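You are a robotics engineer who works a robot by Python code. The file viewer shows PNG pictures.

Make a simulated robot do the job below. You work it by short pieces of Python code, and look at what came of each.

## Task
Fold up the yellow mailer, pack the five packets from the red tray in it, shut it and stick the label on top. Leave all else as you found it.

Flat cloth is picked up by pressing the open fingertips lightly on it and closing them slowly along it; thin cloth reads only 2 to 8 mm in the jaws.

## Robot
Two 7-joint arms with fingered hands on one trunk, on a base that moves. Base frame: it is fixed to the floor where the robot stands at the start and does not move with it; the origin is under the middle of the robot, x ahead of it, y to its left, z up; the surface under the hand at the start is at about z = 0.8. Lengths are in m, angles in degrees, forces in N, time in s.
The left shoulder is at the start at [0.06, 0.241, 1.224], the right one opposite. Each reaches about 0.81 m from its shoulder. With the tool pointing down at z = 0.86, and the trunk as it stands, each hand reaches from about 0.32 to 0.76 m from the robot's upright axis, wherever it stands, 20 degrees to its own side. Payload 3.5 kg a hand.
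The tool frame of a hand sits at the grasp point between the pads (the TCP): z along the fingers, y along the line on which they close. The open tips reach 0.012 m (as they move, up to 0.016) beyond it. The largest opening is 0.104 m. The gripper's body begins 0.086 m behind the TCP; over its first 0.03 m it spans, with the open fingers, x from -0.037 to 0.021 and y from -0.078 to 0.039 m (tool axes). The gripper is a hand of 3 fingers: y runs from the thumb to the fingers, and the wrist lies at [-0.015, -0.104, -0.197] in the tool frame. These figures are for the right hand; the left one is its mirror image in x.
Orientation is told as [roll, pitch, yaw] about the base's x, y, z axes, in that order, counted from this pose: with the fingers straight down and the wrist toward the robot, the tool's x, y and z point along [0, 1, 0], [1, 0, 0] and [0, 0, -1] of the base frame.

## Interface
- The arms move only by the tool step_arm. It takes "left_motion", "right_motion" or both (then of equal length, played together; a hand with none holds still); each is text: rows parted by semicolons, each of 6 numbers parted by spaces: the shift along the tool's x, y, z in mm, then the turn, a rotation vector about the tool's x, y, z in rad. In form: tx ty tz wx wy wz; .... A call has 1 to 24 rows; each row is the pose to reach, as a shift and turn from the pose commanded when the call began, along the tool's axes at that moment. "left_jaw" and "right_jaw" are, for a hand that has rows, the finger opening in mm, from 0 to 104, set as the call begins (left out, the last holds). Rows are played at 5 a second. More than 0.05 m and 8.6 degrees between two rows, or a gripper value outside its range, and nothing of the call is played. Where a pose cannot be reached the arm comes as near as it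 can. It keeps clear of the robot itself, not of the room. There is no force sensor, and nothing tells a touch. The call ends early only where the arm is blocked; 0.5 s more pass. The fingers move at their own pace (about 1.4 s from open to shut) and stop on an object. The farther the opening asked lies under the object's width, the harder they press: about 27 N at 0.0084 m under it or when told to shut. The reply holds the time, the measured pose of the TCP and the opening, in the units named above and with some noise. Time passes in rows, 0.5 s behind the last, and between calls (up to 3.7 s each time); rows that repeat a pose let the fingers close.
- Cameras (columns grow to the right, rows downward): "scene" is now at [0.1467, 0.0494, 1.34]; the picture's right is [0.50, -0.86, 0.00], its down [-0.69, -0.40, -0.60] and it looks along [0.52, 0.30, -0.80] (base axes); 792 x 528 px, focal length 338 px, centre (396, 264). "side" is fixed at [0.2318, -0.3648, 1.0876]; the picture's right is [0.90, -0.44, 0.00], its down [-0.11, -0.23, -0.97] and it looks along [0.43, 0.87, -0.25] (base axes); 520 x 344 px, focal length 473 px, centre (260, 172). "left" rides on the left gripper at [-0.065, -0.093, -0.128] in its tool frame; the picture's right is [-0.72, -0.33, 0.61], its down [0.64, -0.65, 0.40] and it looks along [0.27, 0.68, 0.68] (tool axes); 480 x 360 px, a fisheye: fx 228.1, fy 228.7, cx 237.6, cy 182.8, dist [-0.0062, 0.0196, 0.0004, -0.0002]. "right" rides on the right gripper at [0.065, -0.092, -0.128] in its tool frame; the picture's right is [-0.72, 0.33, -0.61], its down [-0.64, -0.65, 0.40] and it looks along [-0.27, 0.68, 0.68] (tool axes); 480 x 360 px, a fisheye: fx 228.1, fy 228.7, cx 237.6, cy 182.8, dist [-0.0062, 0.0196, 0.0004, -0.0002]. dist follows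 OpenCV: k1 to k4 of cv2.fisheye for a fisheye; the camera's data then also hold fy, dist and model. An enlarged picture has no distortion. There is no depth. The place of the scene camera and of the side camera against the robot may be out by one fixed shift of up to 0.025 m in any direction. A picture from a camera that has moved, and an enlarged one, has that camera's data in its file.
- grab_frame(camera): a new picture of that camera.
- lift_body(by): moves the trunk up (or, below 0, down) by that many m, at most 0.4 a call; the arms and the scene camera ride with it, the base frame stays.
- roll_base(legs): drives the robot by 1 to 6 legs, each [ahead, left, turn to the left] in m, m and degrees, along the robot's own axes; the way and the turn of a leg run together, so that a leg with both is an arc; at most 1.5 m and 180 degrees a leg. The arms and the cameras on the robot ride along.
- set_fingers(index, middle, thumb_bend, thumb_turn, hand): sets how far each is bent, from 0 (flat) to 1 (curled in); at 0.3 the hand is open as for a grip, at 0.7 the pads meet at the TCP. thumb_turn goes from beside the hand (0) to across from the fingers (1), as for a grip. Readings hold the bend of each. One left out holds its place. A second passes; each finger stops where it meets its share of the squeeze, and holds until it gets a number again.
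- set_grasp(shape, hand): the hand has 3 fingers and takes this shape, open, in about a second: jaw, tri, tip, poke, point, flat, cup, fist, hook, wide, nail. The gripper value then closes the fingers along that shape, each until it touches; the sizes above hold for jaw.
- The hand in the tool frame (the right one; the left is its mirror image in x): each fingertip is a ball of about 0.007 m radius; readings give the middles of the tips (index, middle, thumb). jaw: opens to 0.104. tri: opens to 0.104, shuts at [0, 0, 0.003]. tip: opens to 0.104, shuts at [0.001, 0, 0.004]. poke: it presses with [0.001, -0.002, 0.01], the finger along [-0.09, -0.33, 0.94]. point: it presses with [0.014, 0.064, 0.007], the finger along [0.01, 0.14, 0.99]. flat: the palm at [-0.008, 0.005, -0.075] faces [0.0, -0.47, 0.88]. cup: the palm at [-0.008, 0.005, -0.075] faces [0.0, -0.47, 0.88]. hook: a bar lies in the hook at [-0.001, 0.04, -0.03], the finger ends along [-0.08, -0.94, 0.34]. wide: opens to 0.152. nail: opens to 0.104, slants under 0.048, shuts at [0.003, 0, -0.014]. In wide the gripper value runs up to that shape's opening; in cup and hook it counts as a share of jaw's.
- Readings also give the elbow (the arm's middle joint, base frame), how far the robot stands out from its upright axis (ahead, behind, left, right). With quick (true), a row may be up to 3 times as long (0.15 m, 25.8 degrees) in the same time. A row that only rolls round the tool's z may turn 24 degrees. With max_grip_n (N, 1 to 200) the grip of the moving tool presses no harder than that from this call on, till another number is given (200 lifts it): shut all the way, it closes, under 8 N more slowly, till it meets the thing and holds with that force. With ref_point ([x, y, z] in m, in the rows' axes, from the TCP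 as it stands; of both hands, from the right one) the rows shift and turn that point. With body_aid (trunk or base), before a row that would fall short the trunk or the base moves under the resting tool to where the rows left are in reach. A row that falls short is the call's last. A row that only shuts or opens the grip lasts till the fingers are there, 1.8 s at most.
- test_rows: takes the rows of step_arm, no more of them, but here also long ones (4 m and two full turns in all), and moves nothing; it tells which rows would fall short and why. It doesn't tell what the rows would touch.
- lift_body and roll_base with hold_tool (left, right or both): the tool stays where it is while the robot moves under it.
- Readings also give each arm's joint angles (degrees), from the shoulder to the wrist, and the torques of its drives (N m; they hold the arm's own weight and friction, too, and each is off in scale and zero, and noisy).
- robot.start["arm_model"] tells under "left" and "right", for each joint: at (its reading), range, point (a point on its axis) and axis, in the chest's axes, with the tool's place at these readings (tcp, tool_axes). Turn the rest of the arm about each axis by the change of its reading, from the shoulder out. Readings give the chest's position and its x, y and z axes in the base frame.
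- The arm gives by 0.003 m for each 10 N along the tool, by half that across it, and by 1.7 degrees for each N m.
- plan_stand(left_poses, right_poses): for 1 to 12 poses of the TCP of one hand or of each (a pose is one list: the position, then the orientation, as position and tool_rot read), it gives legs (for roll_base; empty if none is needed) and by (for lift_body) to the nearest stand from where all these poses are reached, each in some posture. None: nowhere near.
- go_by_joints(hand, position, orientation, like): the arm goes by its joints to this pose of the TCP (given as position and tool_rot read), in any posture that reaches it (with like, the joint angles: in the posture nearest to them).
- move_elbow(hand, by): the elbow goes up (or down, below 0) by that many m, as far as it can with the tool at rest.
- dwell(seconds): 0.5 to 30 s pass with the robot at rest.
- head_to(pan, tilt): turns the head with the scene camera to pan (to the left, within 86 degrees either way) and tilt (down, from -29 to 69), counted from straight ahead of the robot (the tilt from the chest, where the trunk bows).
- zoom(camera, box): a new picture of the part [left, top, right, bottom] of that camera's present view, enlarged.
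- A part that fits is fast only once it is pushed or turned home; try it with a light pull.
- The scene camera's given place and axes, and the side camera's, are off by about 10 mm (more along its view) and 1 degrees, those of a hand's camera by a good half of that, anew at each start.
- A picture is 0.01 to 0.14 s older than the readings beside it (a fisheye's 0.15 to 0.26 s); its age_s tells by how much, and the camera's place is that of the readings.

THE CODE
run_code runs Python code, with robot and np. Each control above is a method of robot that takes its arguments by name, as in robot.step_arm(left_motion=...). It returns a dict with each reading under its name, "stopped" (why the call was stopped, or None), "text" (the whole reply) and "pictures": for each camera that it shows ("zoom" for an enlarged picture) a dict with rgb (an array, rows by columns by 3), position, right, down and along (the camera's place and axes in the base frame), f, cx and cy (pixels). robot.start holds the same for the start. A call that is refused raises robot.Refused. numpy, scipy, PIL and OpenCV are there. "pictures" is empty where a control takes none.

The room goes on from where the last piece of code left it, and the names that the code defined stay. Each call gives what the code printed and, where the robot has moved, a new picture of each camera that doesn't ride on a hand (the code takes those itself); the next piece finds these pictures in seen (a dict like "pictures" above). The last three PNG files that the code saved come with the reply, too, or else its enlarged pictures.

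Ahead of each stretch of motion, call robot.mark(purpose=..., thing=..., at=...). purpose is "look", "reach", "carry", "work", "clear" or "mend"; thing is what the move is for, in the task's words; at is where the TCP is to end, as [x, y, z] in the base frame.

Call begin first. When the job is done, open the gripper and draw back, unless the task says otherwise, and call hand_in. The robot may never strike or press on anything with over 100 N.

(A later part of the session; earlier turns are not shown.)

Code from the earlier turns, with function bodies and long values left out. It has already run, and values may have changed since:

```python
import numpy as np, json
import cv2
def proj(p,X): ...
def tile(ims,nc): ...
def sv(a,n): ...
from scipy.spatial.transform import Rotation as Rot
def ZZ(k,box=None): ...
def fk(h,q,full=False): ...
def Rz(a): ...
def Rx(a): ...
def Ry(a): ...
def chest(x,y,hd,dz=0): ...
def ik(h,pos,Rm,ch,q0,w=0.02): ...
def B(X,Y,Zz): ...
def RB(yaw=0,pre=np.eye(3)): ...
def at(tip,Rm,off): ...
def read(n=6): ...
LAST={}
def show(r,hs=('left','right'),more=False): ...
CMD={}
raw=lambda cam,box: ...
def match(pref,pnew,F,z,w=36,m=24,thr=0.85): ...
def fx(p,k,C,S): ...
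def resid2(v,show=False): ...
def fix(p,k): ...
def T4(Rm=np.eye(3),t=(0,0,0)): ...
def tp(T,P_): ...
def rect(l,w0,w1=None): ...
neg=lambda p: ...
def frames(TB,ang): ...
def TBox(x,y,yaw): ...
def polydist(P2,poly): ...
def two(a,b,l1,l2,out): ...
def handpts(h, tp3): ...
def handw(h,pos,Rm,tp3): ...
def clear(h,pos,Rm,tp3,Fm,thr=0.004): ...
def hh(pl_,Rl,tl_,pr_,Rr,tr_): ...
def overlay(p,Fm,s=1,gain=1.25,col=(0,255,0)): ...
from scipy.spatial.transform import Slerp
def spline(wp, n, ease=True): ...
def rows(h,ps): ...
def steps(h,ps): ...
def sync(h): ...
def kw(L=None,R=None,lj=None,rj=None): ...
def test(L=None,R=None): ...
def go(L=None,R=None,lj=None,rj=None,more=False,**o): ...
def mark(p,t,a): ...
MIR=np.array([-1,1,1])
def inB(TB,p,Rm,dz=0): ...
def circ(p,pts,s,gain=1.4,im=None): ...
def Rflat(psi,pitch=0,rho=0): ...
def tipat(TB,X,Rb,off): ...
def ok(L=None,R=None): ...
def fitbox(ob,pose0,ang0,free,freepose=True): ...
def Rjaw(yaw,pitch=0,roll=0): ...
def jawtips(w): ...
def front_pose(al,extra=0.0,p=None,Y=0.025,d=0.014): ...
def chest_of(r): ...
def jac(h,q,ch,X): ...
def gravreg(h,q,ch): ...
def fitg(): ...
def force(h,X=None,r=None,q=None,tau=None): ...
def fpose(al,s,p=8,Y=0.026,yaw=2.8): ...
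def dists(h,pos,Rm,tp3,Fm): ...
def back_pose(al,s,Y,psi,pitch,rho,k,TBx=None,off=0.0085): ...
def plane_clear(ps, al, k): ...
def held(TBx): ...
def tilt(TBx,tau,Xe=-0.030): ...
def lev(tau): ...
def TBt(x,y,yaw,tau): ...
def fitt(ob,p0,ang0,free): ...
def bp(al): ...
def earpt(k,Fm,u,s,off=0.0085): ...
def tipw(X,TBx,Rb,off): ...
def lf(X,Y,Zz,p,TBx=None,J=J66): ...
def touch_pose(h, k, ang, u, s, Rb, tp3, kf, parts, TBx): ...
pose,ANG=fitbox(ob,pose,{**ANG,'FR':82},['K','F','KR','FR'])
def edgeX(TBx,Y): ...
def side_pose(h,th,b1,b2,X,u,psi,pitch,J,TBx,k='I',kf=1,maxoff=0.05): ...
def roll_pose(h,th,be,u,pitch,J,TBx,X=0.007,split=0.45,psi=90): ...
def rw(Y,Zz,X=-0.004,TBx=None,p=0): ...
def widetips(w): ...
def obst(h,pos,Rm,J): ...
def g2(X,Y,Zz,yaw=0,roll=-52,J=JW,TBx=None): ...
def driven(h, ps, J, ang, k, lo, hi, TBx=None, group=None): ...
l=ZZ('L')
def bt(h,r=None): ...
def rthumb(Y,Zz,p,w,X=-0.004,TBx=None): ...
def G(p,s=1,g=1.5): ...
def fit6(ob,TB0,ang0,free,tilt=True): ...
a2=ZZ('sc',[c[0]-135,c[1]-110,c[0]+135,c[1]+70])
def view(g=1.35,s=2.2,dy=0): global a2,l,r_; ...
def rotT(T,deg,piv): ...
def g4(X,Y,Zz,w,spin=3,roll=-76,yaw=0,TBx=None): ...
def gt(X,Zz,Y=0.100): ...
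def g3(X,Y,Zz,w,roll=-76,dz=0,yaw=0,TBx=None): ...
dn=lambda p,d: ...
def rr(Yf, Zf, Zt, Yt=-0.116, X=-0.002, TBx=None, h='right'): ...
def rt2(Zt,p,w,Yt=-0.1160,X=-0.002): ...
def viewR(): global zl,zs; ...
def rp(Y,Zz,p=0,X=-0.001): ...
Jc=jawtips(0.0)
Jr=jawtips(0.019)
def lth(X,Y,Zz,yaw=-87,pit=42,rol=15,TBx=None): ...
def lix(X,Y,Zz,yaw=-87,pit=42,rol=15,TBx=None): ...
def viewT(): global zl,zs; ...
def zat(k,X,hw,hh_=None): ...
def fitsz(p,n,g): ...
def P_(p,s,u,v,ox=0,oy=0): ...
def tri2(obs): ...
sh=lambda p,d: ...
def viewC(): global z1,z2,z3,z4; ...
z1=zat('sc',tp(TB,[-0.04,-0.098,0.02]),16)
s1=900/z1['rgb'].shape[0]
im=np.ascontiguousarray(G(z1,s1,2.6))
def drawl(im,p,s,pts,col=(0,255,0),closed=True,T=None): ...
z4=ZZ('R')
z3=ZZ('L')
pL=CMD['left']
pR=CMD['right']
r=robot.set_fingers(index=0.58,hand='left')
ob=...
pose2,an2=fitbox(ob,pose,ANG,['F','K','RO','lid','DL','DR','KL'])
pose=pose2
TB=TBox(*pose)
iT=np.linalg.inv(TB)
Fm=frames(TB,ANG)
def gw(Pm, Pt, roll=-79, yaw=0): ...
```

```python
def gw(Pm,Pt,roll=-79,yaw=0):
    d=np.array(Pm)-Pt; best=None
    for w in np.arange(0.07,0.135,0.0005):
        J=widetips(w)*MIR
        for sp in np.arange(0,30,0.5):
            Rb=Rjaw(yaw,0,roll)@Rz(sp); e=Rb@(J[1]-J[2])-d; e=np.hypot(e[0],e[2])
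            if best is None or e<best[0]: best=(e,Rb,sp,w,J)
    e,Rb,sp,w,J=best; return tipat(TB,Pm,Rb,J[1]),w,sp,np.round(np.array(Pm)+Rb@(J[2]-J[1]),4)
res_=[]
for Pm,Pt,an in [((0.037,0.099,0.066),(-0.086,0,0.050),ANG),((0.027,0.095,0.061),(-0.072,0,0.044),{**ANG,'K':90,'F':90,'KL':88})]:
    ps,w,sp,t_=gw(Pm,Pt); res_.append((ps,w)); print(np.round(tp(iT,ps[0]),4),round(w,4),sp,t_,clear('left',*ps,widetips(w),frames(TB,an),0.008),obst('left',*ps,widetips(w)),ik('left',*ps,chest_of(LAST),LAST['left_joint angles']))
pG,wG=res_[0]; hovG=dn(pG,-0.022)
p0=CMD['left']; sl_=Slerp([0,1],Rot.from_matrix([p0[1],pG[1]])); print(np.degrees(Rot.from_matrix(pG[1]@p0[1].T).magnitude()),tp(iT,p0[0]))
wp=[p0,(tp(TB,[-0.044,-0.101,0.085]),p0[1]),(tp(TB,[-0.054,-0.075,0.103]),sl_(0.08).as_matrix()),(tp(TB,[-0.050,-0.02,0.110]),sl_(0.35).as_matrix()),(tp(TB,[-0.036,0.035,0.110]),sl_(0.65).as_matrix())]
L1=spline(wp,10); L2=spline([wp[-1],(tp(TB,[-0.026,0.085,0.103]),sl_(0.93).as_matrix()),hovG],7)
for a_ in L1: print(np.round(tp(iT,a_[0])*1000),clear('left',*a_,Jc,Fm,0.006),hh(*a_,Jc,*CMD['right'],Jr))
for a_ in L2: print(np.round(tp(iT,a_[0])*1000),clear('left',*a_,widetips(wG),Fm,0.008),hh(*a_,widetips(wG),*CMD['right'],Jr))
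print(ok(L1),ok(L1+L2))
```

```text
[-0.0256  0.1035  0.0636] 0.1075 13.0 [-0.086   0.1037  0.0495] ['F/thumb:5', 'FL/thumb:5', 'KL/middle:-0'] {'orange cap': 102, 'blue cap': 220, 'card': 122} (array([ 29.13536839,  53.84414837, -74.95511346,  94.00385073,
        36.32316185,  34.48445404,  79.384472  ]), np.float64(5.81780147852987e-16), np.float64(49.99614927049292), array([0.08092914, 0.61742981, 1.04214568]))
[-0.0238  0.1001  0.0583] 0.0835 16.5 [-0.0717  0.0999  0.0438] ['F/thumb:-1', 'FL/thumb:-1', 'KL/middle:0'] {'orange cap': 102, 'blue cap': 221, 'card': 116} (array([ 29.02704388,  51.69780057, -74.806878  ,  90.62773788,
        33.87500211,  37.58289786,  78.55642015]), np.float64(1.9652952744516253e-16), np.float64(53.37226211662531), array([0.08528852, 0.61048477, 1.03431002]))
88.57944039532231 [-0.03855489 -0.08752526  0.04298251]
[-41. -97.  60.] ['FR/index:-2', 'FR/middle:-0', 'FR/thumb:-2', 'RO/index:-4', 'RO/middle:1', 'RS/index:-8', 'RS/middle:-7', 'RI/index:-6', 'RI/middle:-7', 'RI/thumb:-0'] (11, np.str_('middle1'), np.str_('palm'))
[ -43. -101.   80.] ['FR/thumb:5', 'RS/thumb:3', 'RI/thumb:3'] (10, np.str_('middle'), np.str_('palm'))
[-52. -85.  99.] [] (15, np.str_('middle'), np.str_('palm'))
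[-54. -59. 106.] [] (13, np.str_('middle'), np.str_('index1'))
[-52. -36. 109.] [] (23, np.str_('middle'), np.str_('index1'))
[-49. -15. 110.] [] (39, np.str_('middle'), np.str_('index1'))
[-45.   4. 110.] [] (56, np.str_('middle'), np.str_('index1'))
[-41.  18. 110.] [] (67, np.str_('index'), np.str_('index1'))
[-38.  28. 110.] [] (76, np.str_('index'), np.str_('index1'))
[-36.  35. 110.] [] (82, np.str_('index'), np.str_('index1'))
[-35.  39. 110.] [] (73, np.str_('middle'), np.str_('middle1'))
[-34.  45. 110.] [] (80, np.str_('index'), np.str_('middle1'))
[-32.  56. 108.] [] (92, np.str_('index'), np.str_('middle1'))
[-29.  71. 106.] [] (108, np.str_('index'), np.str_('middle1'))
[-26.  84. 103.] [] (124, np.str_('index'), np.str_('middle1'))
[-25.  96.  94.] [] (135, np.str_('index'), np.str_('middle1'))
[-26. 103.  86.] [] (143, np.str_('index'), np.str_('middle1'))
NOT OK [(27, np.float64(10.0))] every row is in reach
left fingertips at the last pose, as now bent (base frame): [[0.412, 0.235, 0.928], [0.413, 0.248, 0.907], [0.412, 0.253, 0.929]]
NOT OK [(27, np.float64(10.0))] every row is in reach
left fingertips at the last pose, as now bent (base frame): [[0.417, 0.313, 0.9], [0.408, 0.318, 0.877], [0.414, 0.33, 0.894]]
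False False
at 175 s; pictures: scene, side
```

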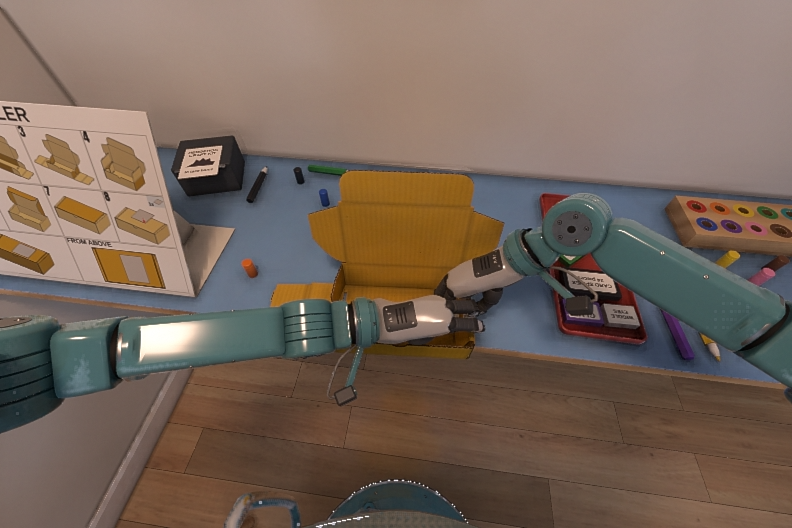

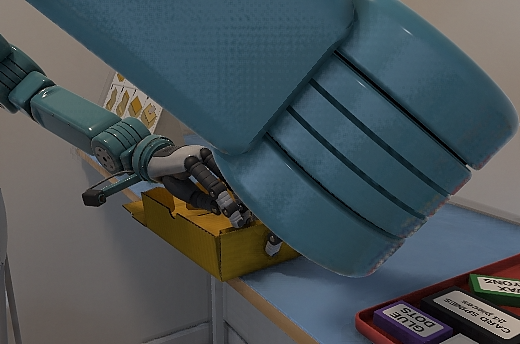

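```python
res_=[]
for Pm,Pt,an in [((0.037,0.099,0.066),(-0.086,0,0.050),ANG),((0.027,0.095,0.061),(-0.072,0,0.044),{**ANG,'K':90,'F':90,'KL':88})]:
    ps,w,sp,t_=gw(Pm,Pt,yaw=5); res_.append((ps,w)); print(np.round(tp(iT,ps[0]),4),round(w,4),sp,t_,clear('left',*ps,widetips(w),frames(TB,an),0.008),obst('left',*ps,widetips(w)))
pG,wG=res_[0]; hovG=dn(pG,-0.016)
sl_=Slerp([0,1],Rot.from_matrix([p0[1],pG[1]]))
wp=[p0,(tp(TB,[-0.044,-0.101,0.085]),p0[1]),(tp(TB,[-0.054,-0.075,0.103]),sl_(0.08).as_matrix()),(tp(TB,[-0.052,-0.03,0.110]),sl_(0.3).as_matrix()),(tp(TB,[-0.042,0.010,0.112]),sl_(0.5).as_matrix())]
L1=spline(wp,10); L2=spline([wp[-1],(tp(TB,[-0.028,0.075,0.106]),sl_(0.88).as_matrix()),hovG],9)
bad=[clear('left',*a_,widetips(wG),Fm,0.005) for a_ in L2]; print(bad,[hh(*a_,Jc,*CMD['right'],Jr)[0] for a_ in L1],[hh(*a_,widetips(wG),*CMD['right'],Jr)[0] for a_ in L2])
if ok(L1) and ok(L1+L2) and not any(bad[:-1]):
    mark('mend','yellow mailer: set the front and back walls upright again',hovG[0])
    go(L=L1); go(L=L2,lj=round(wG*1000)); print(bt('left'))
    view(); zs=ZZ('sd',[125,150,290,290]); sv(tile([G(l,1.9,1.3),G(zs,1.9,1.9)],2),'b.png')
```

```text
[-0.0258  0.098   0.0636] 0.1075 13.0 [-0.0859  0.093   0.0495] ['F/thumb:1', 'FL/thumb:1', 'KL/middle:-0'] {'orange cap': 109, 'blue cap': 223, 'card': 142}
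[-0.0241  0.0957  0.0583] 0.0835 16.5 [-0.0718  0.0912  0.0438] ['F/thumb:-0', 'FL/thumb:-0', 'KL/middle:0'] {'orange cap': 109, 'blue cap': 224, 'card': 136}
[[], [], [], [], [], [], [], [], []] [11, 10, 11, 13, 15, 25, 37, 48, 55, 60] [52, 59, 69, 83, 99, 115, 127, 136, 142]
t 177.2 stopped: None
left: p[0.3957, 0.2223, 0.9131] r[-44.0, -43.3, -19.5] w0.0017 b[0.55, 0.74, 0.79, 1.0] q[37.0, 50.2, -76.8, 110.3, 39.7, 17.4, 33.3] dev mm [-0.8 -1.7  0.6] deg [-0.1 -0.2 -0.4]
right: p[0.46, 0.1226, 0.8288] r[-0.1, -0.2, 101.2] w0.0198 b[0.65, 0.65, 0.63, 1.0] q[45.9, 34.8, -57.6, 97.2, 76.2, -65.3, -45.8] dev mm [-0.6 -2.2 -1.7] deg [ 0.2 -0.1 -0. ]
t 179.5 stopped: None
left: p[0.3954, 0.3136, 0.8807] r[-78.9, -13.2, 12.9] w0.1063 b[0.29, 0.29, 0.35, 0.97] q[31.9, 56.2, -80.3, 101.2, 55.2, 33.9, 61.4] dev mm [-0.5  0.1  0.6] deg [-0.1 -0.5 -0.4]
right: p[0.4599, 0.1227, 0.8288] r[-0.1, -0.2, 101.2] w0.019 b[0.65, 0.65, 0.63, 1.0] q[45.9, 34.7, -57.6, 97.2, 76.2, -65.3, -45.8] dev mm [-0.7 -2.1 -1.7] deg [ 0.2 -0.1 -0. ]
[[ 30.6  97.   99.3]
 [ 35.4 100.   82.9]
 [-86.6  95.   66.4]]
at 179 s; pictures: scene, side, a.png, b.png
```

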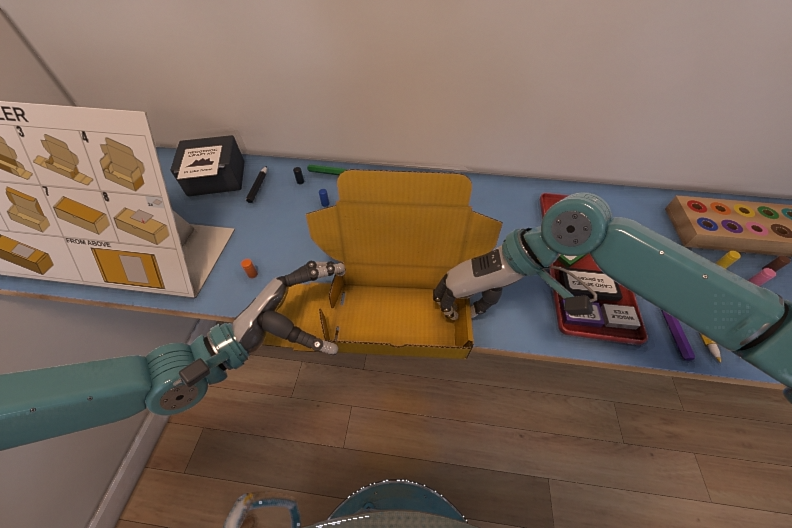

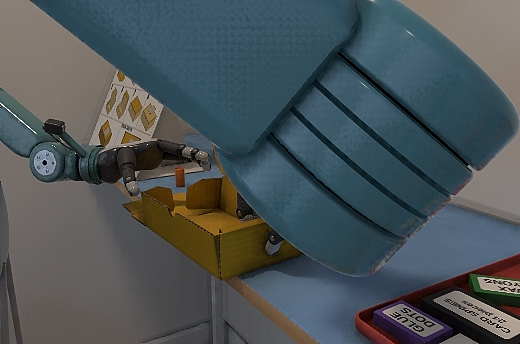

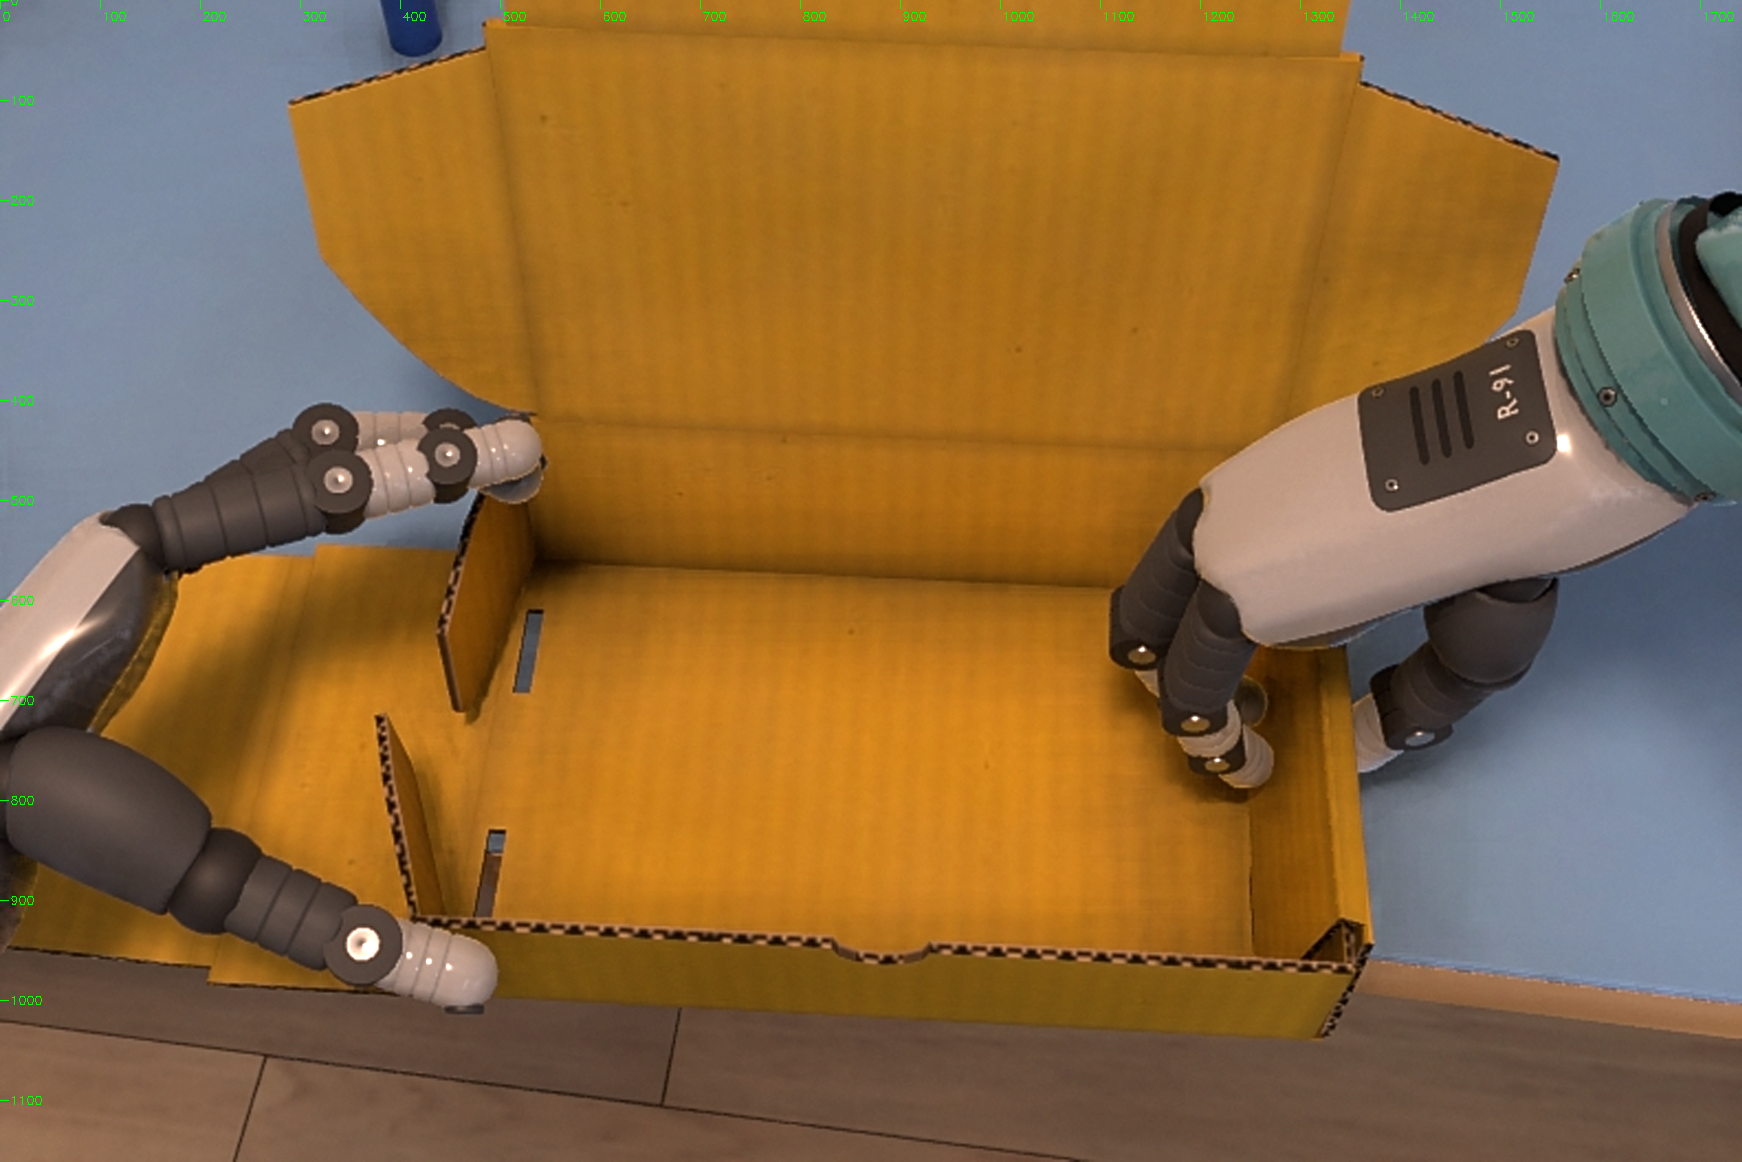

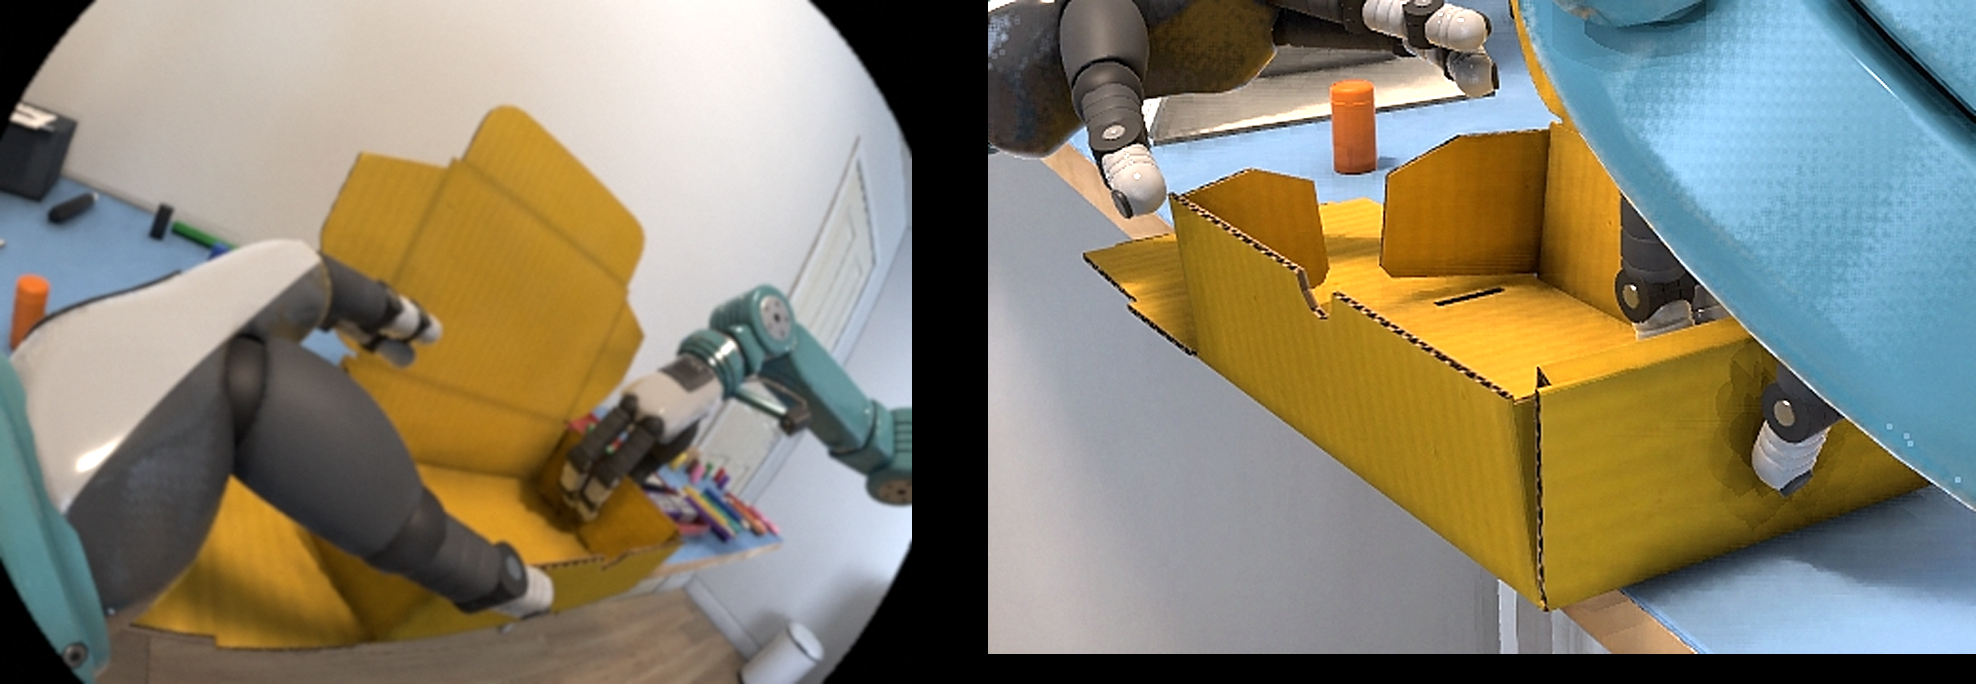

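```python
ob=[(a2,2.2,1353,967,'F',(0.057,0.1045)),(a2,2.2,415,919,'F',(0.057,-0.1045)),(a2,2.2,1370,946,'RO',(0.057,-0.065)),(a2,2.2,1324,1035,'RO',(0,-0.065)),
    (a2,2.2,486,22,'lid',(0.124,0.0965)),(a2,2.2,1363,57,'lid',(0.124,-0.0965)),(a2,2.2,290,103,'DL',(0.0485,-0.1)),(a2,2.2,1558,158,'DR',(0.0485,0.1)),
    (a2,2.2,316,546,'LO',(0.057,-0.065)),(a2,2.2,536,610,'base',(0.0455,0.101)),(a2,2.2,522,692,'base',(0.0215,0.101)),(a2,2.2,497,830,'base',(-0.0215,0.101)),(a2,2.2,208,982,'LO',(0.057,0.065)),(a2,2.2,441,630,'KL',(0.0595,-0.04)),(a2,2.2,381,716,'FL',(0.0595,0.04)),
    (zs,1.9,1459-988,135,'KL',(0.035,-0.053)),(zs,1.9,1387-988,173,'KL',(0.0595,-0.04)),(zs,1.9,1252-988,168,'FL',(0.035,0.053)),(zs,1.9,1173-988,195,'F',(0.057,-0.1045))]
pose2,an2=fitbox(ob,pose,ANG,['F','K','RO','lid','DL','DR','KL','FL'])
pose=pose2; TB=TBox(*pose); iT=np.linalg.inv(TB); ANG.update({k:float(an2[k]) for k in ['F','K','RO','lid','DL','DR','KL','FL']})
Fm=frames(TB,ANG); pk=tp(iT,tp(Fm['KL'],[0.035,-0.053,0])); print('KL peak',pk,bt('left'),bt('right'))
pG,wG,sp,t_=gw((pk[0]+0.001,0.099,pk[2]+0.007),(-0.090,0,0.051),yaw=5); print(wG,sp,t_,clear('left',*pG,widetips(wG),Fm,0.008))
Lr=[dn(pG,-0.010),dn(pG,-0.003),dn(pG,0.004),dn(pG,0.010),dn(pG,0.012)]
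if ok(Lr):
    mark('mend','yellow mailer: set the front and back walls upright again',Lr[-1][0])
    go(L=Lr,lj=round(wG*1000)); print(bt('left'),force('left'))
    view(); zs=ZZ('sd',[125,150,290,290]); sv(tile([G(l,1.9,1.3),G(zs,1.9,1.9)],2),'b.png')
```

```text
pose [ 0.4397  0.2251 10.6617] {'F': 81.5, 'FR': 98.0, 'FL': 68.7, 'K': 82.2, 'lid': -0.9, 'DR': 2.7, 'KR': 98.0, 'KL': 78.6, 'RO': 87.5, 'RS': 50.0, 'RI': 118.0, 'DL': -0.5, 'LO': 0.0} res [0.4 0.5 0.5 2.2 0.6 1.6 0.2 1.  1.4 1.  0.9 1.1 1.5 0.6 0.2 1.1 0.8 0.8
 1. ]
KL peak [0.03670087 0.11141801 0.05866597] [[ 29.8  94.   99.3]
 [ 34.6  97.1  82.9]
 [-87.4  91.8  66.4]] [[  -5.3  -90.1   25.5]
 [  10.8  -89.6   25.8]
 [   1.2 -117.5   26.6]]
0.11200000000000004 11.5 [-0.09    0.0921  0.0514] ['F/thumb:5', 'FL/thumb:5', 'KL/middle:-0']
t 181.0 stopped: None
left: p[0.3944, 0.3135, 0.8561] r[-79.0, -12.3, 13.0] w0.1079 b[0.29, 0.28, 0.38, 0.97] q[31.7, 53.3, -82.1, 95.4, 52.7, 36.7, 64.4] dev mm [-0.6 -1.4  3.3] deg [ 0.  -1.  -0.5]
right: p[0.4597, 0.1224, 0.8287] r[-0.1, -0.2, 101.2] w0.0192 b[0.65, 0.65, 0.63, 1.0] q[45.9, 34.8, -57.6, 97.1, 76.2, -65.2, -45.8] dev mm [-0.9 -2.4 -1.8] deg [ 0.2 -0.1 -0. ]
[[ 28.4  93.5  73.1]
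 [ 34.9  97.7  59.8]
 [-90.   92.6  42.4]] [-0.8  0.2  5.1]
at 181 s; pictures: scene, side, a.png, b.png
```

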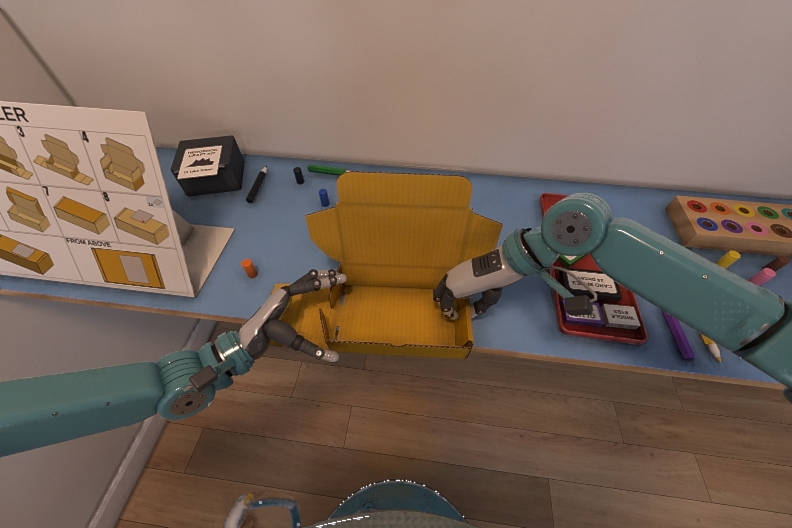

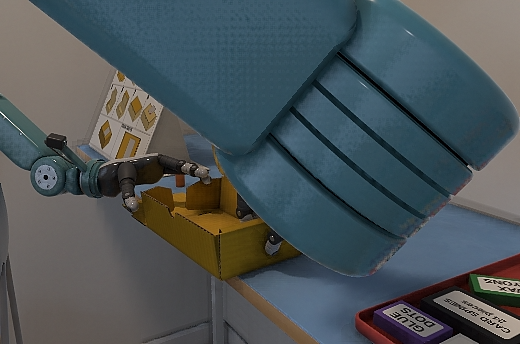

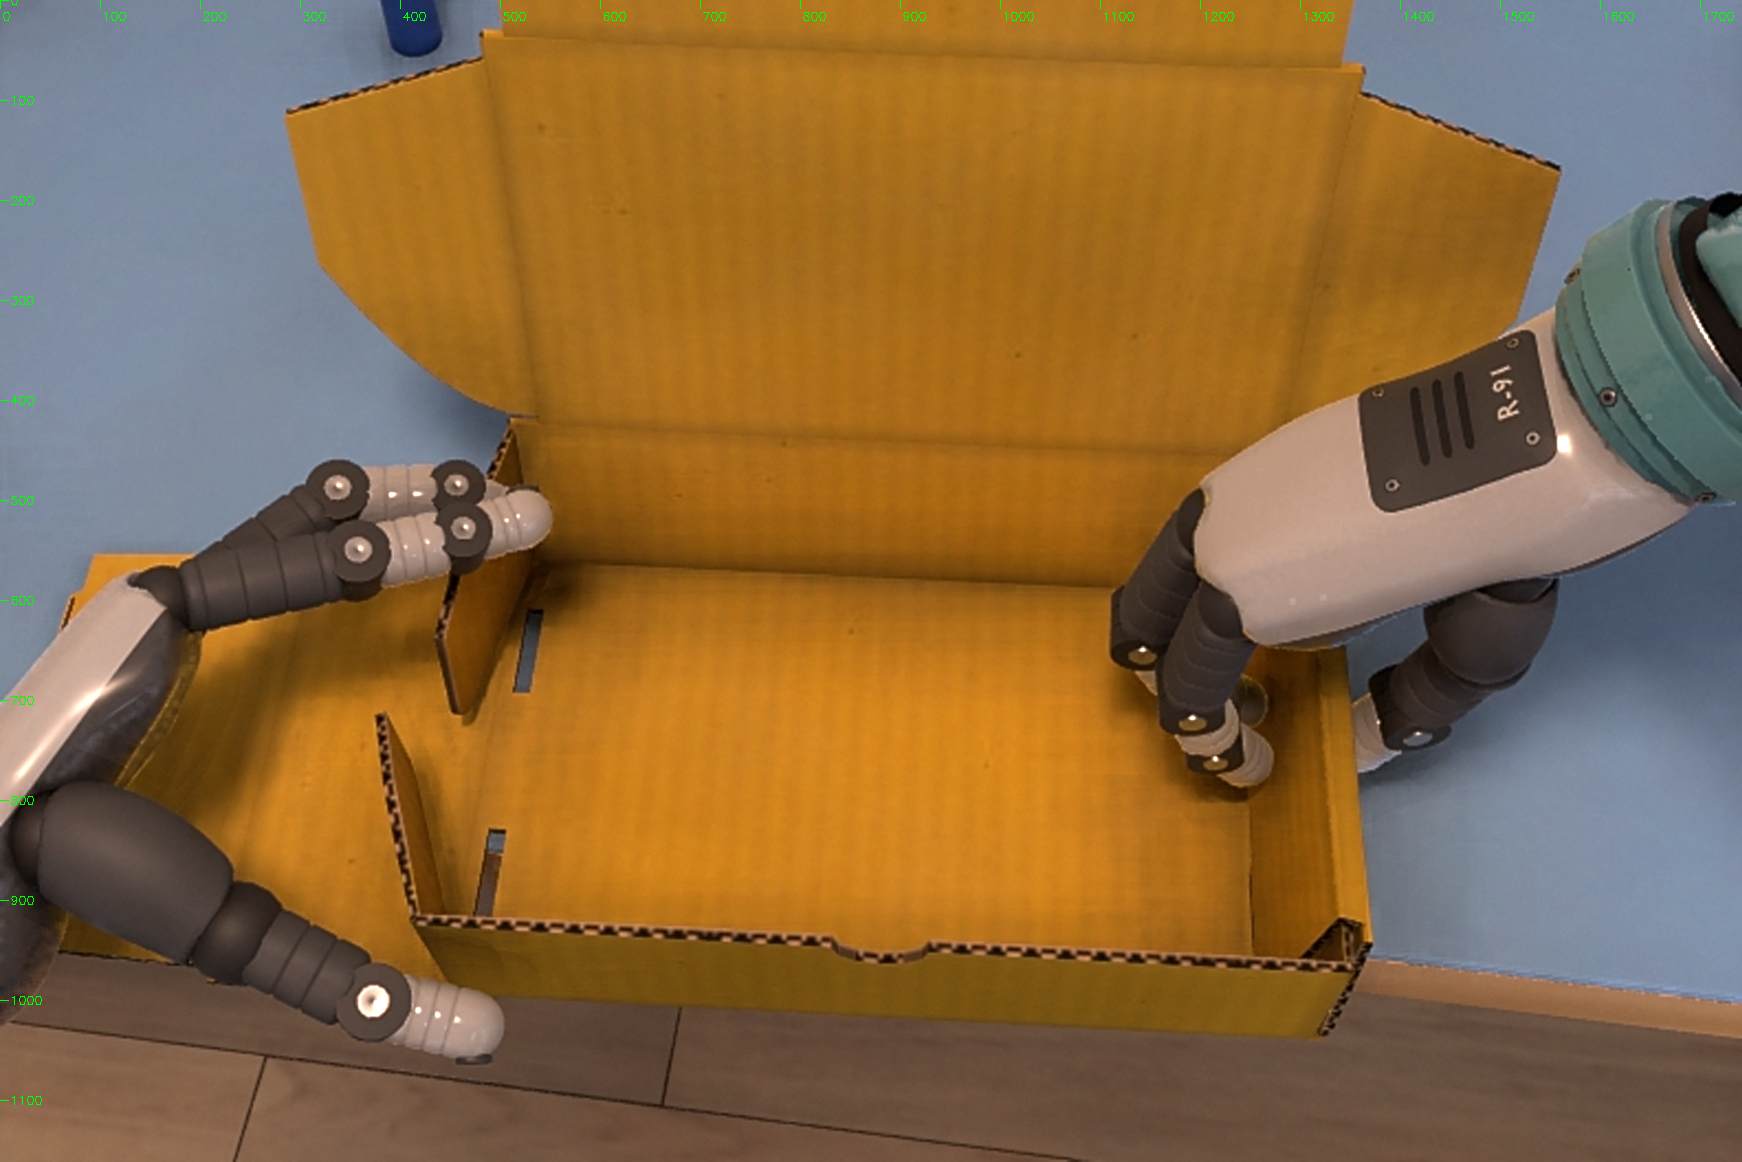

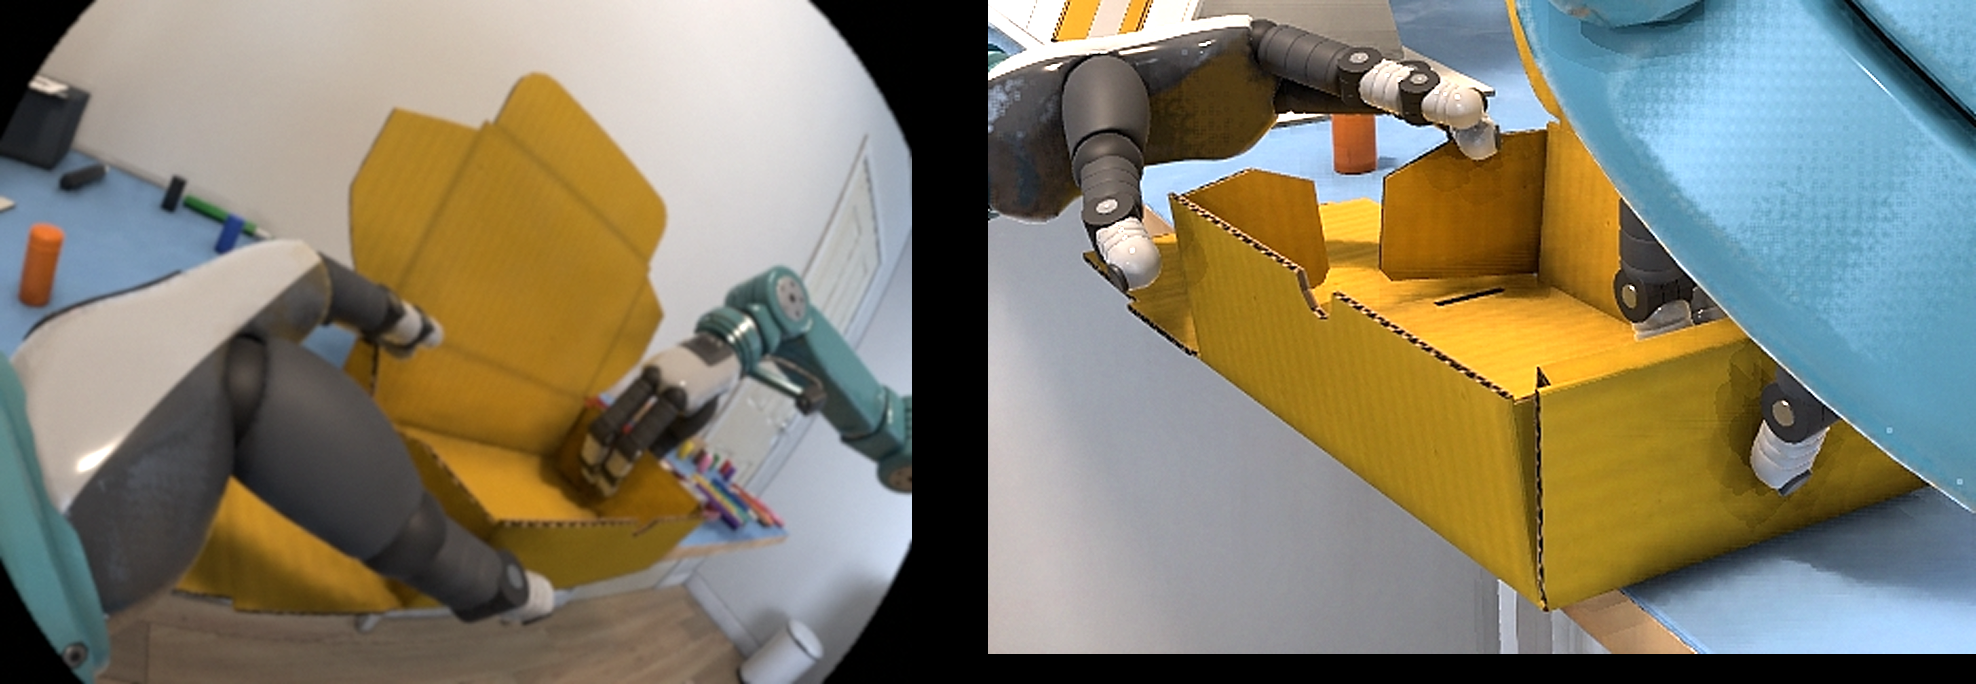

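```python
def rotabout(p,axis,deg,piv,d=(0,0,0)):
    Rm=TB[:3,:3]@Rot.from_rotvec(np.radians(deg)*np.array(axis,float)).as_matrix()@TB[:3,:3].T; pv=tp(TB,piv)
    return (pv+Rm@(p[0]-pv)+TB[:3,:3]@np.array(d),Rm@p[1])
p0=CMD['left']
pa=rotabout(p0,(0,1,0),5.5,(-0.09,0.093,0.04),(-0.002,-0.001,0))
print(tp(iT,pa[0]+pa[1]@(widetips(0.11)*MIR).T.T[1]),tp(iT,pa[0]+pa[1]@(widetips(0.11)*MIR)[2]))
go(L=spline([p0,pa],2)); print(bt('left'),force('left'))
pb=sh(pa,(0.006,-0.002,-0.002))
go(L=[sh(pa,(0.004,-0.001,-0.001)),pb],lj=82); print(bt('left'),force('left'))
view(); zs=ZZ('sd',[125,150,290,290]); sv(tile([G(l,1.9,1.3),G(zs,1.9,1.9)],2),'b.png')
```

```text
[0.03546255 0.09746231 0.04116323] [-0.09103224  0.09069336  0.0394487 ]
t 181.8 stopped: None
left: p[0.3937, 0.3124, 0.8549] r[-78.8, -8.3, 13.1] w0.1091 b[0.28, 0.29, 0.38, 0.98] q[31.8, 54.1, -81.9, 97.3, 54.7, 33.2, 65.5] dev mm [-0.4 -1.4  8.2] deg [ 0.3 -2.5 -0.3]
right: p[0.4606, 0.1238, 0.8298] r[-0.2, -0.2, 101.2] w0.0187 b[0.65, 0.65, 0.63, 1.0] q[45.9, 34.7, -57.6, 97.1, 76.2, -65.2, -45.9] dev mm [ 0.  -1.  -0.7] deg [ 0.2 -0.2 -0. ]
[[ 29.4  93.5  68.4]
 [ 31.9  96.   56.9]
 [-91.6  91.5  45.5]] [-6.5  0.3 15.3]
t 182.7 stopped: None
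left: p[0.4011, 0.3103, 0.853] r[-79.1, -8.3, 13.2] w0.0877 b[0.45, 0.37, 0.33, 0.98] q[32.5, 53.2, -82.0, 96.0, 54.4, 33.2, 66.5] dev mm [ 0.7 -2.6  8.3] deg [ 0.  -2.6 -0.3]
right: p[0.4608, 0.1239, 0.8298] r[-0.2, -0.2, 101.2] w0.0185 b[0.66, 0.65, 0.63, 1.0] q[45.9, 34.7, -57.6, 97.1, 76.2, -65.2, -45.8] dev mm [ 0.2 -0.9 -0.7] deg [ 0.2 -0.2 -0. ]
[[ 15.9  86.9  62.7]
 [ 27.1  90.5  54.9]
 [-72.2  84.7  44. ]] [-5.6  1.8 16. ]
at 184 s; pictures: scene, side, a.png, b.png
```

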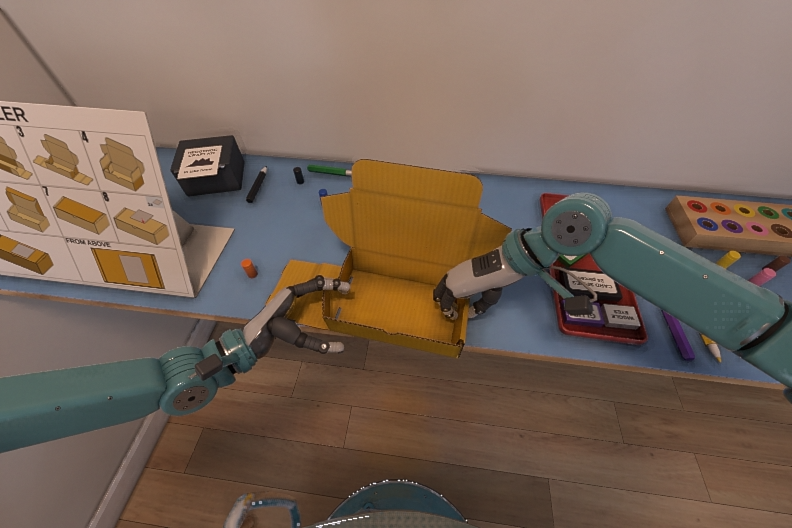

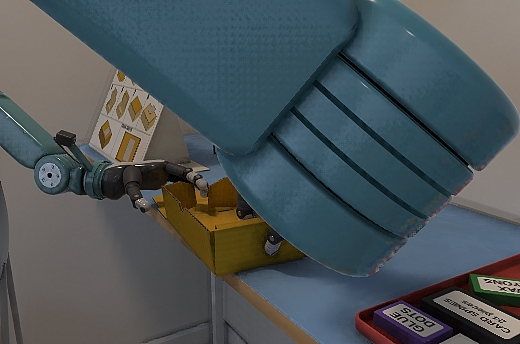

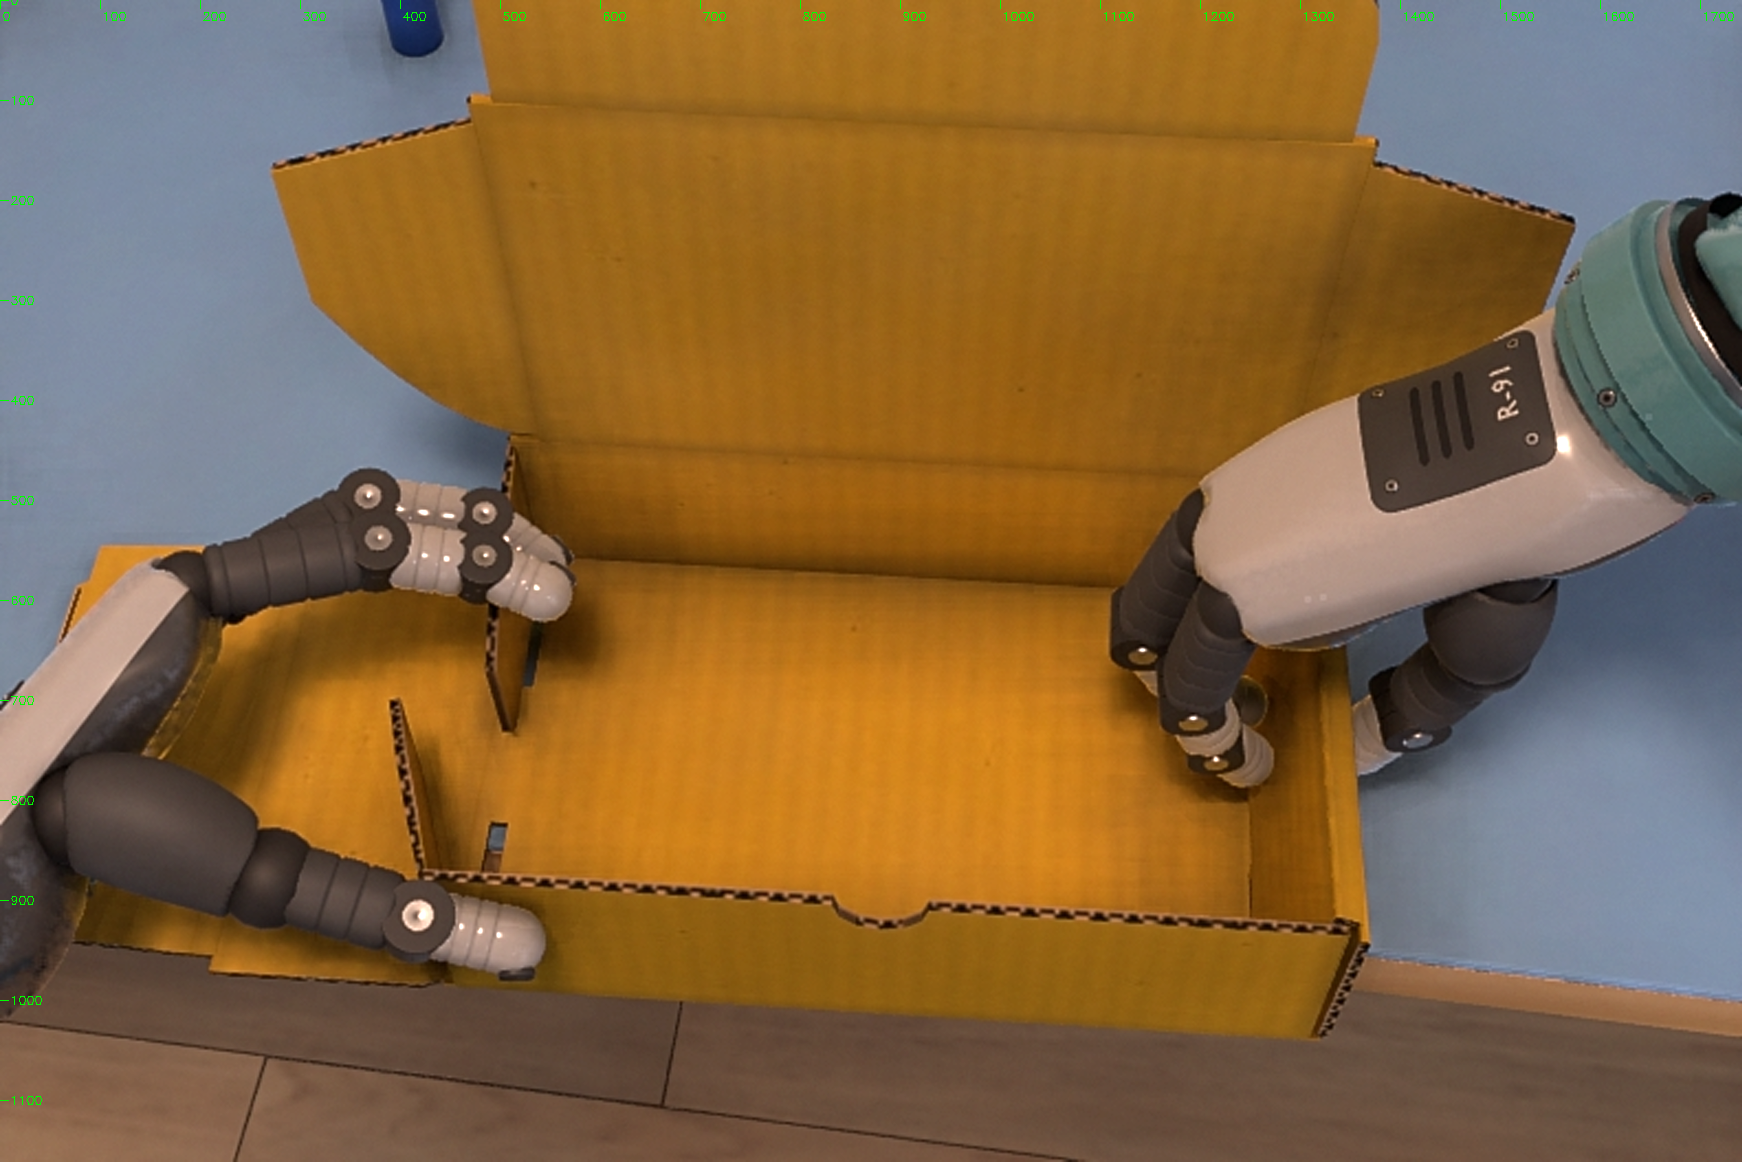

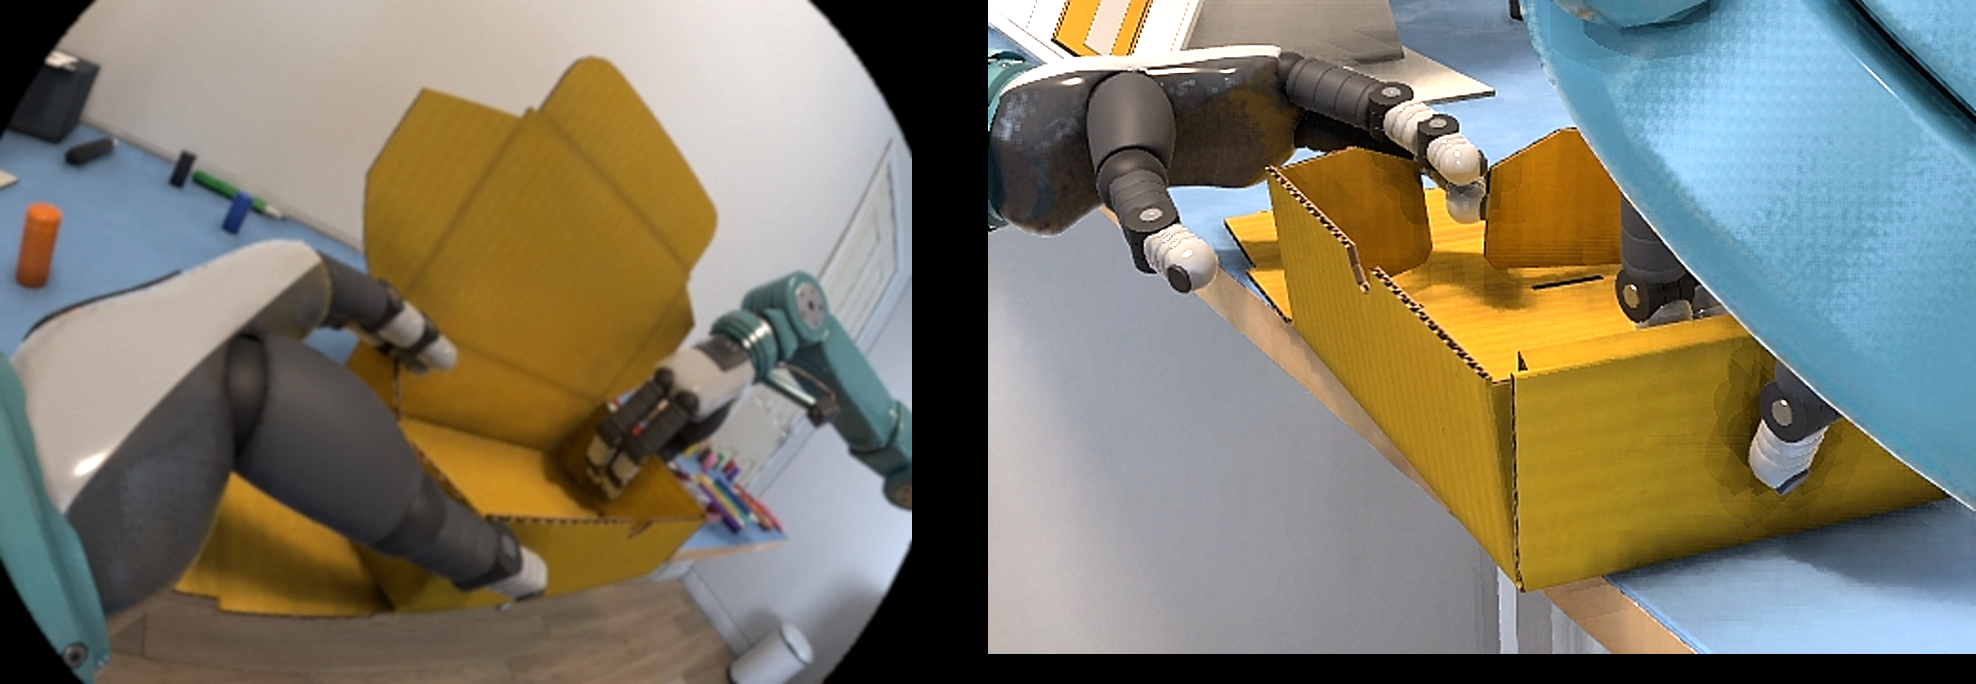

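```python
view(dy=-10); zs=ZZ('sd',[125,150,290,290]); sv(tile([G(l,1.9,1.3),G(zs,1.9,1.9)],2),'b.png'); print(LAST['left_fingertips'])
```

```text
[[-0.0056, 0.0389, 0.0047], [0.0042, 0.049, 0.0034], [0.0004, -0.051, 0.0041]]
at 184 s; pictures: a.png, b.png
```

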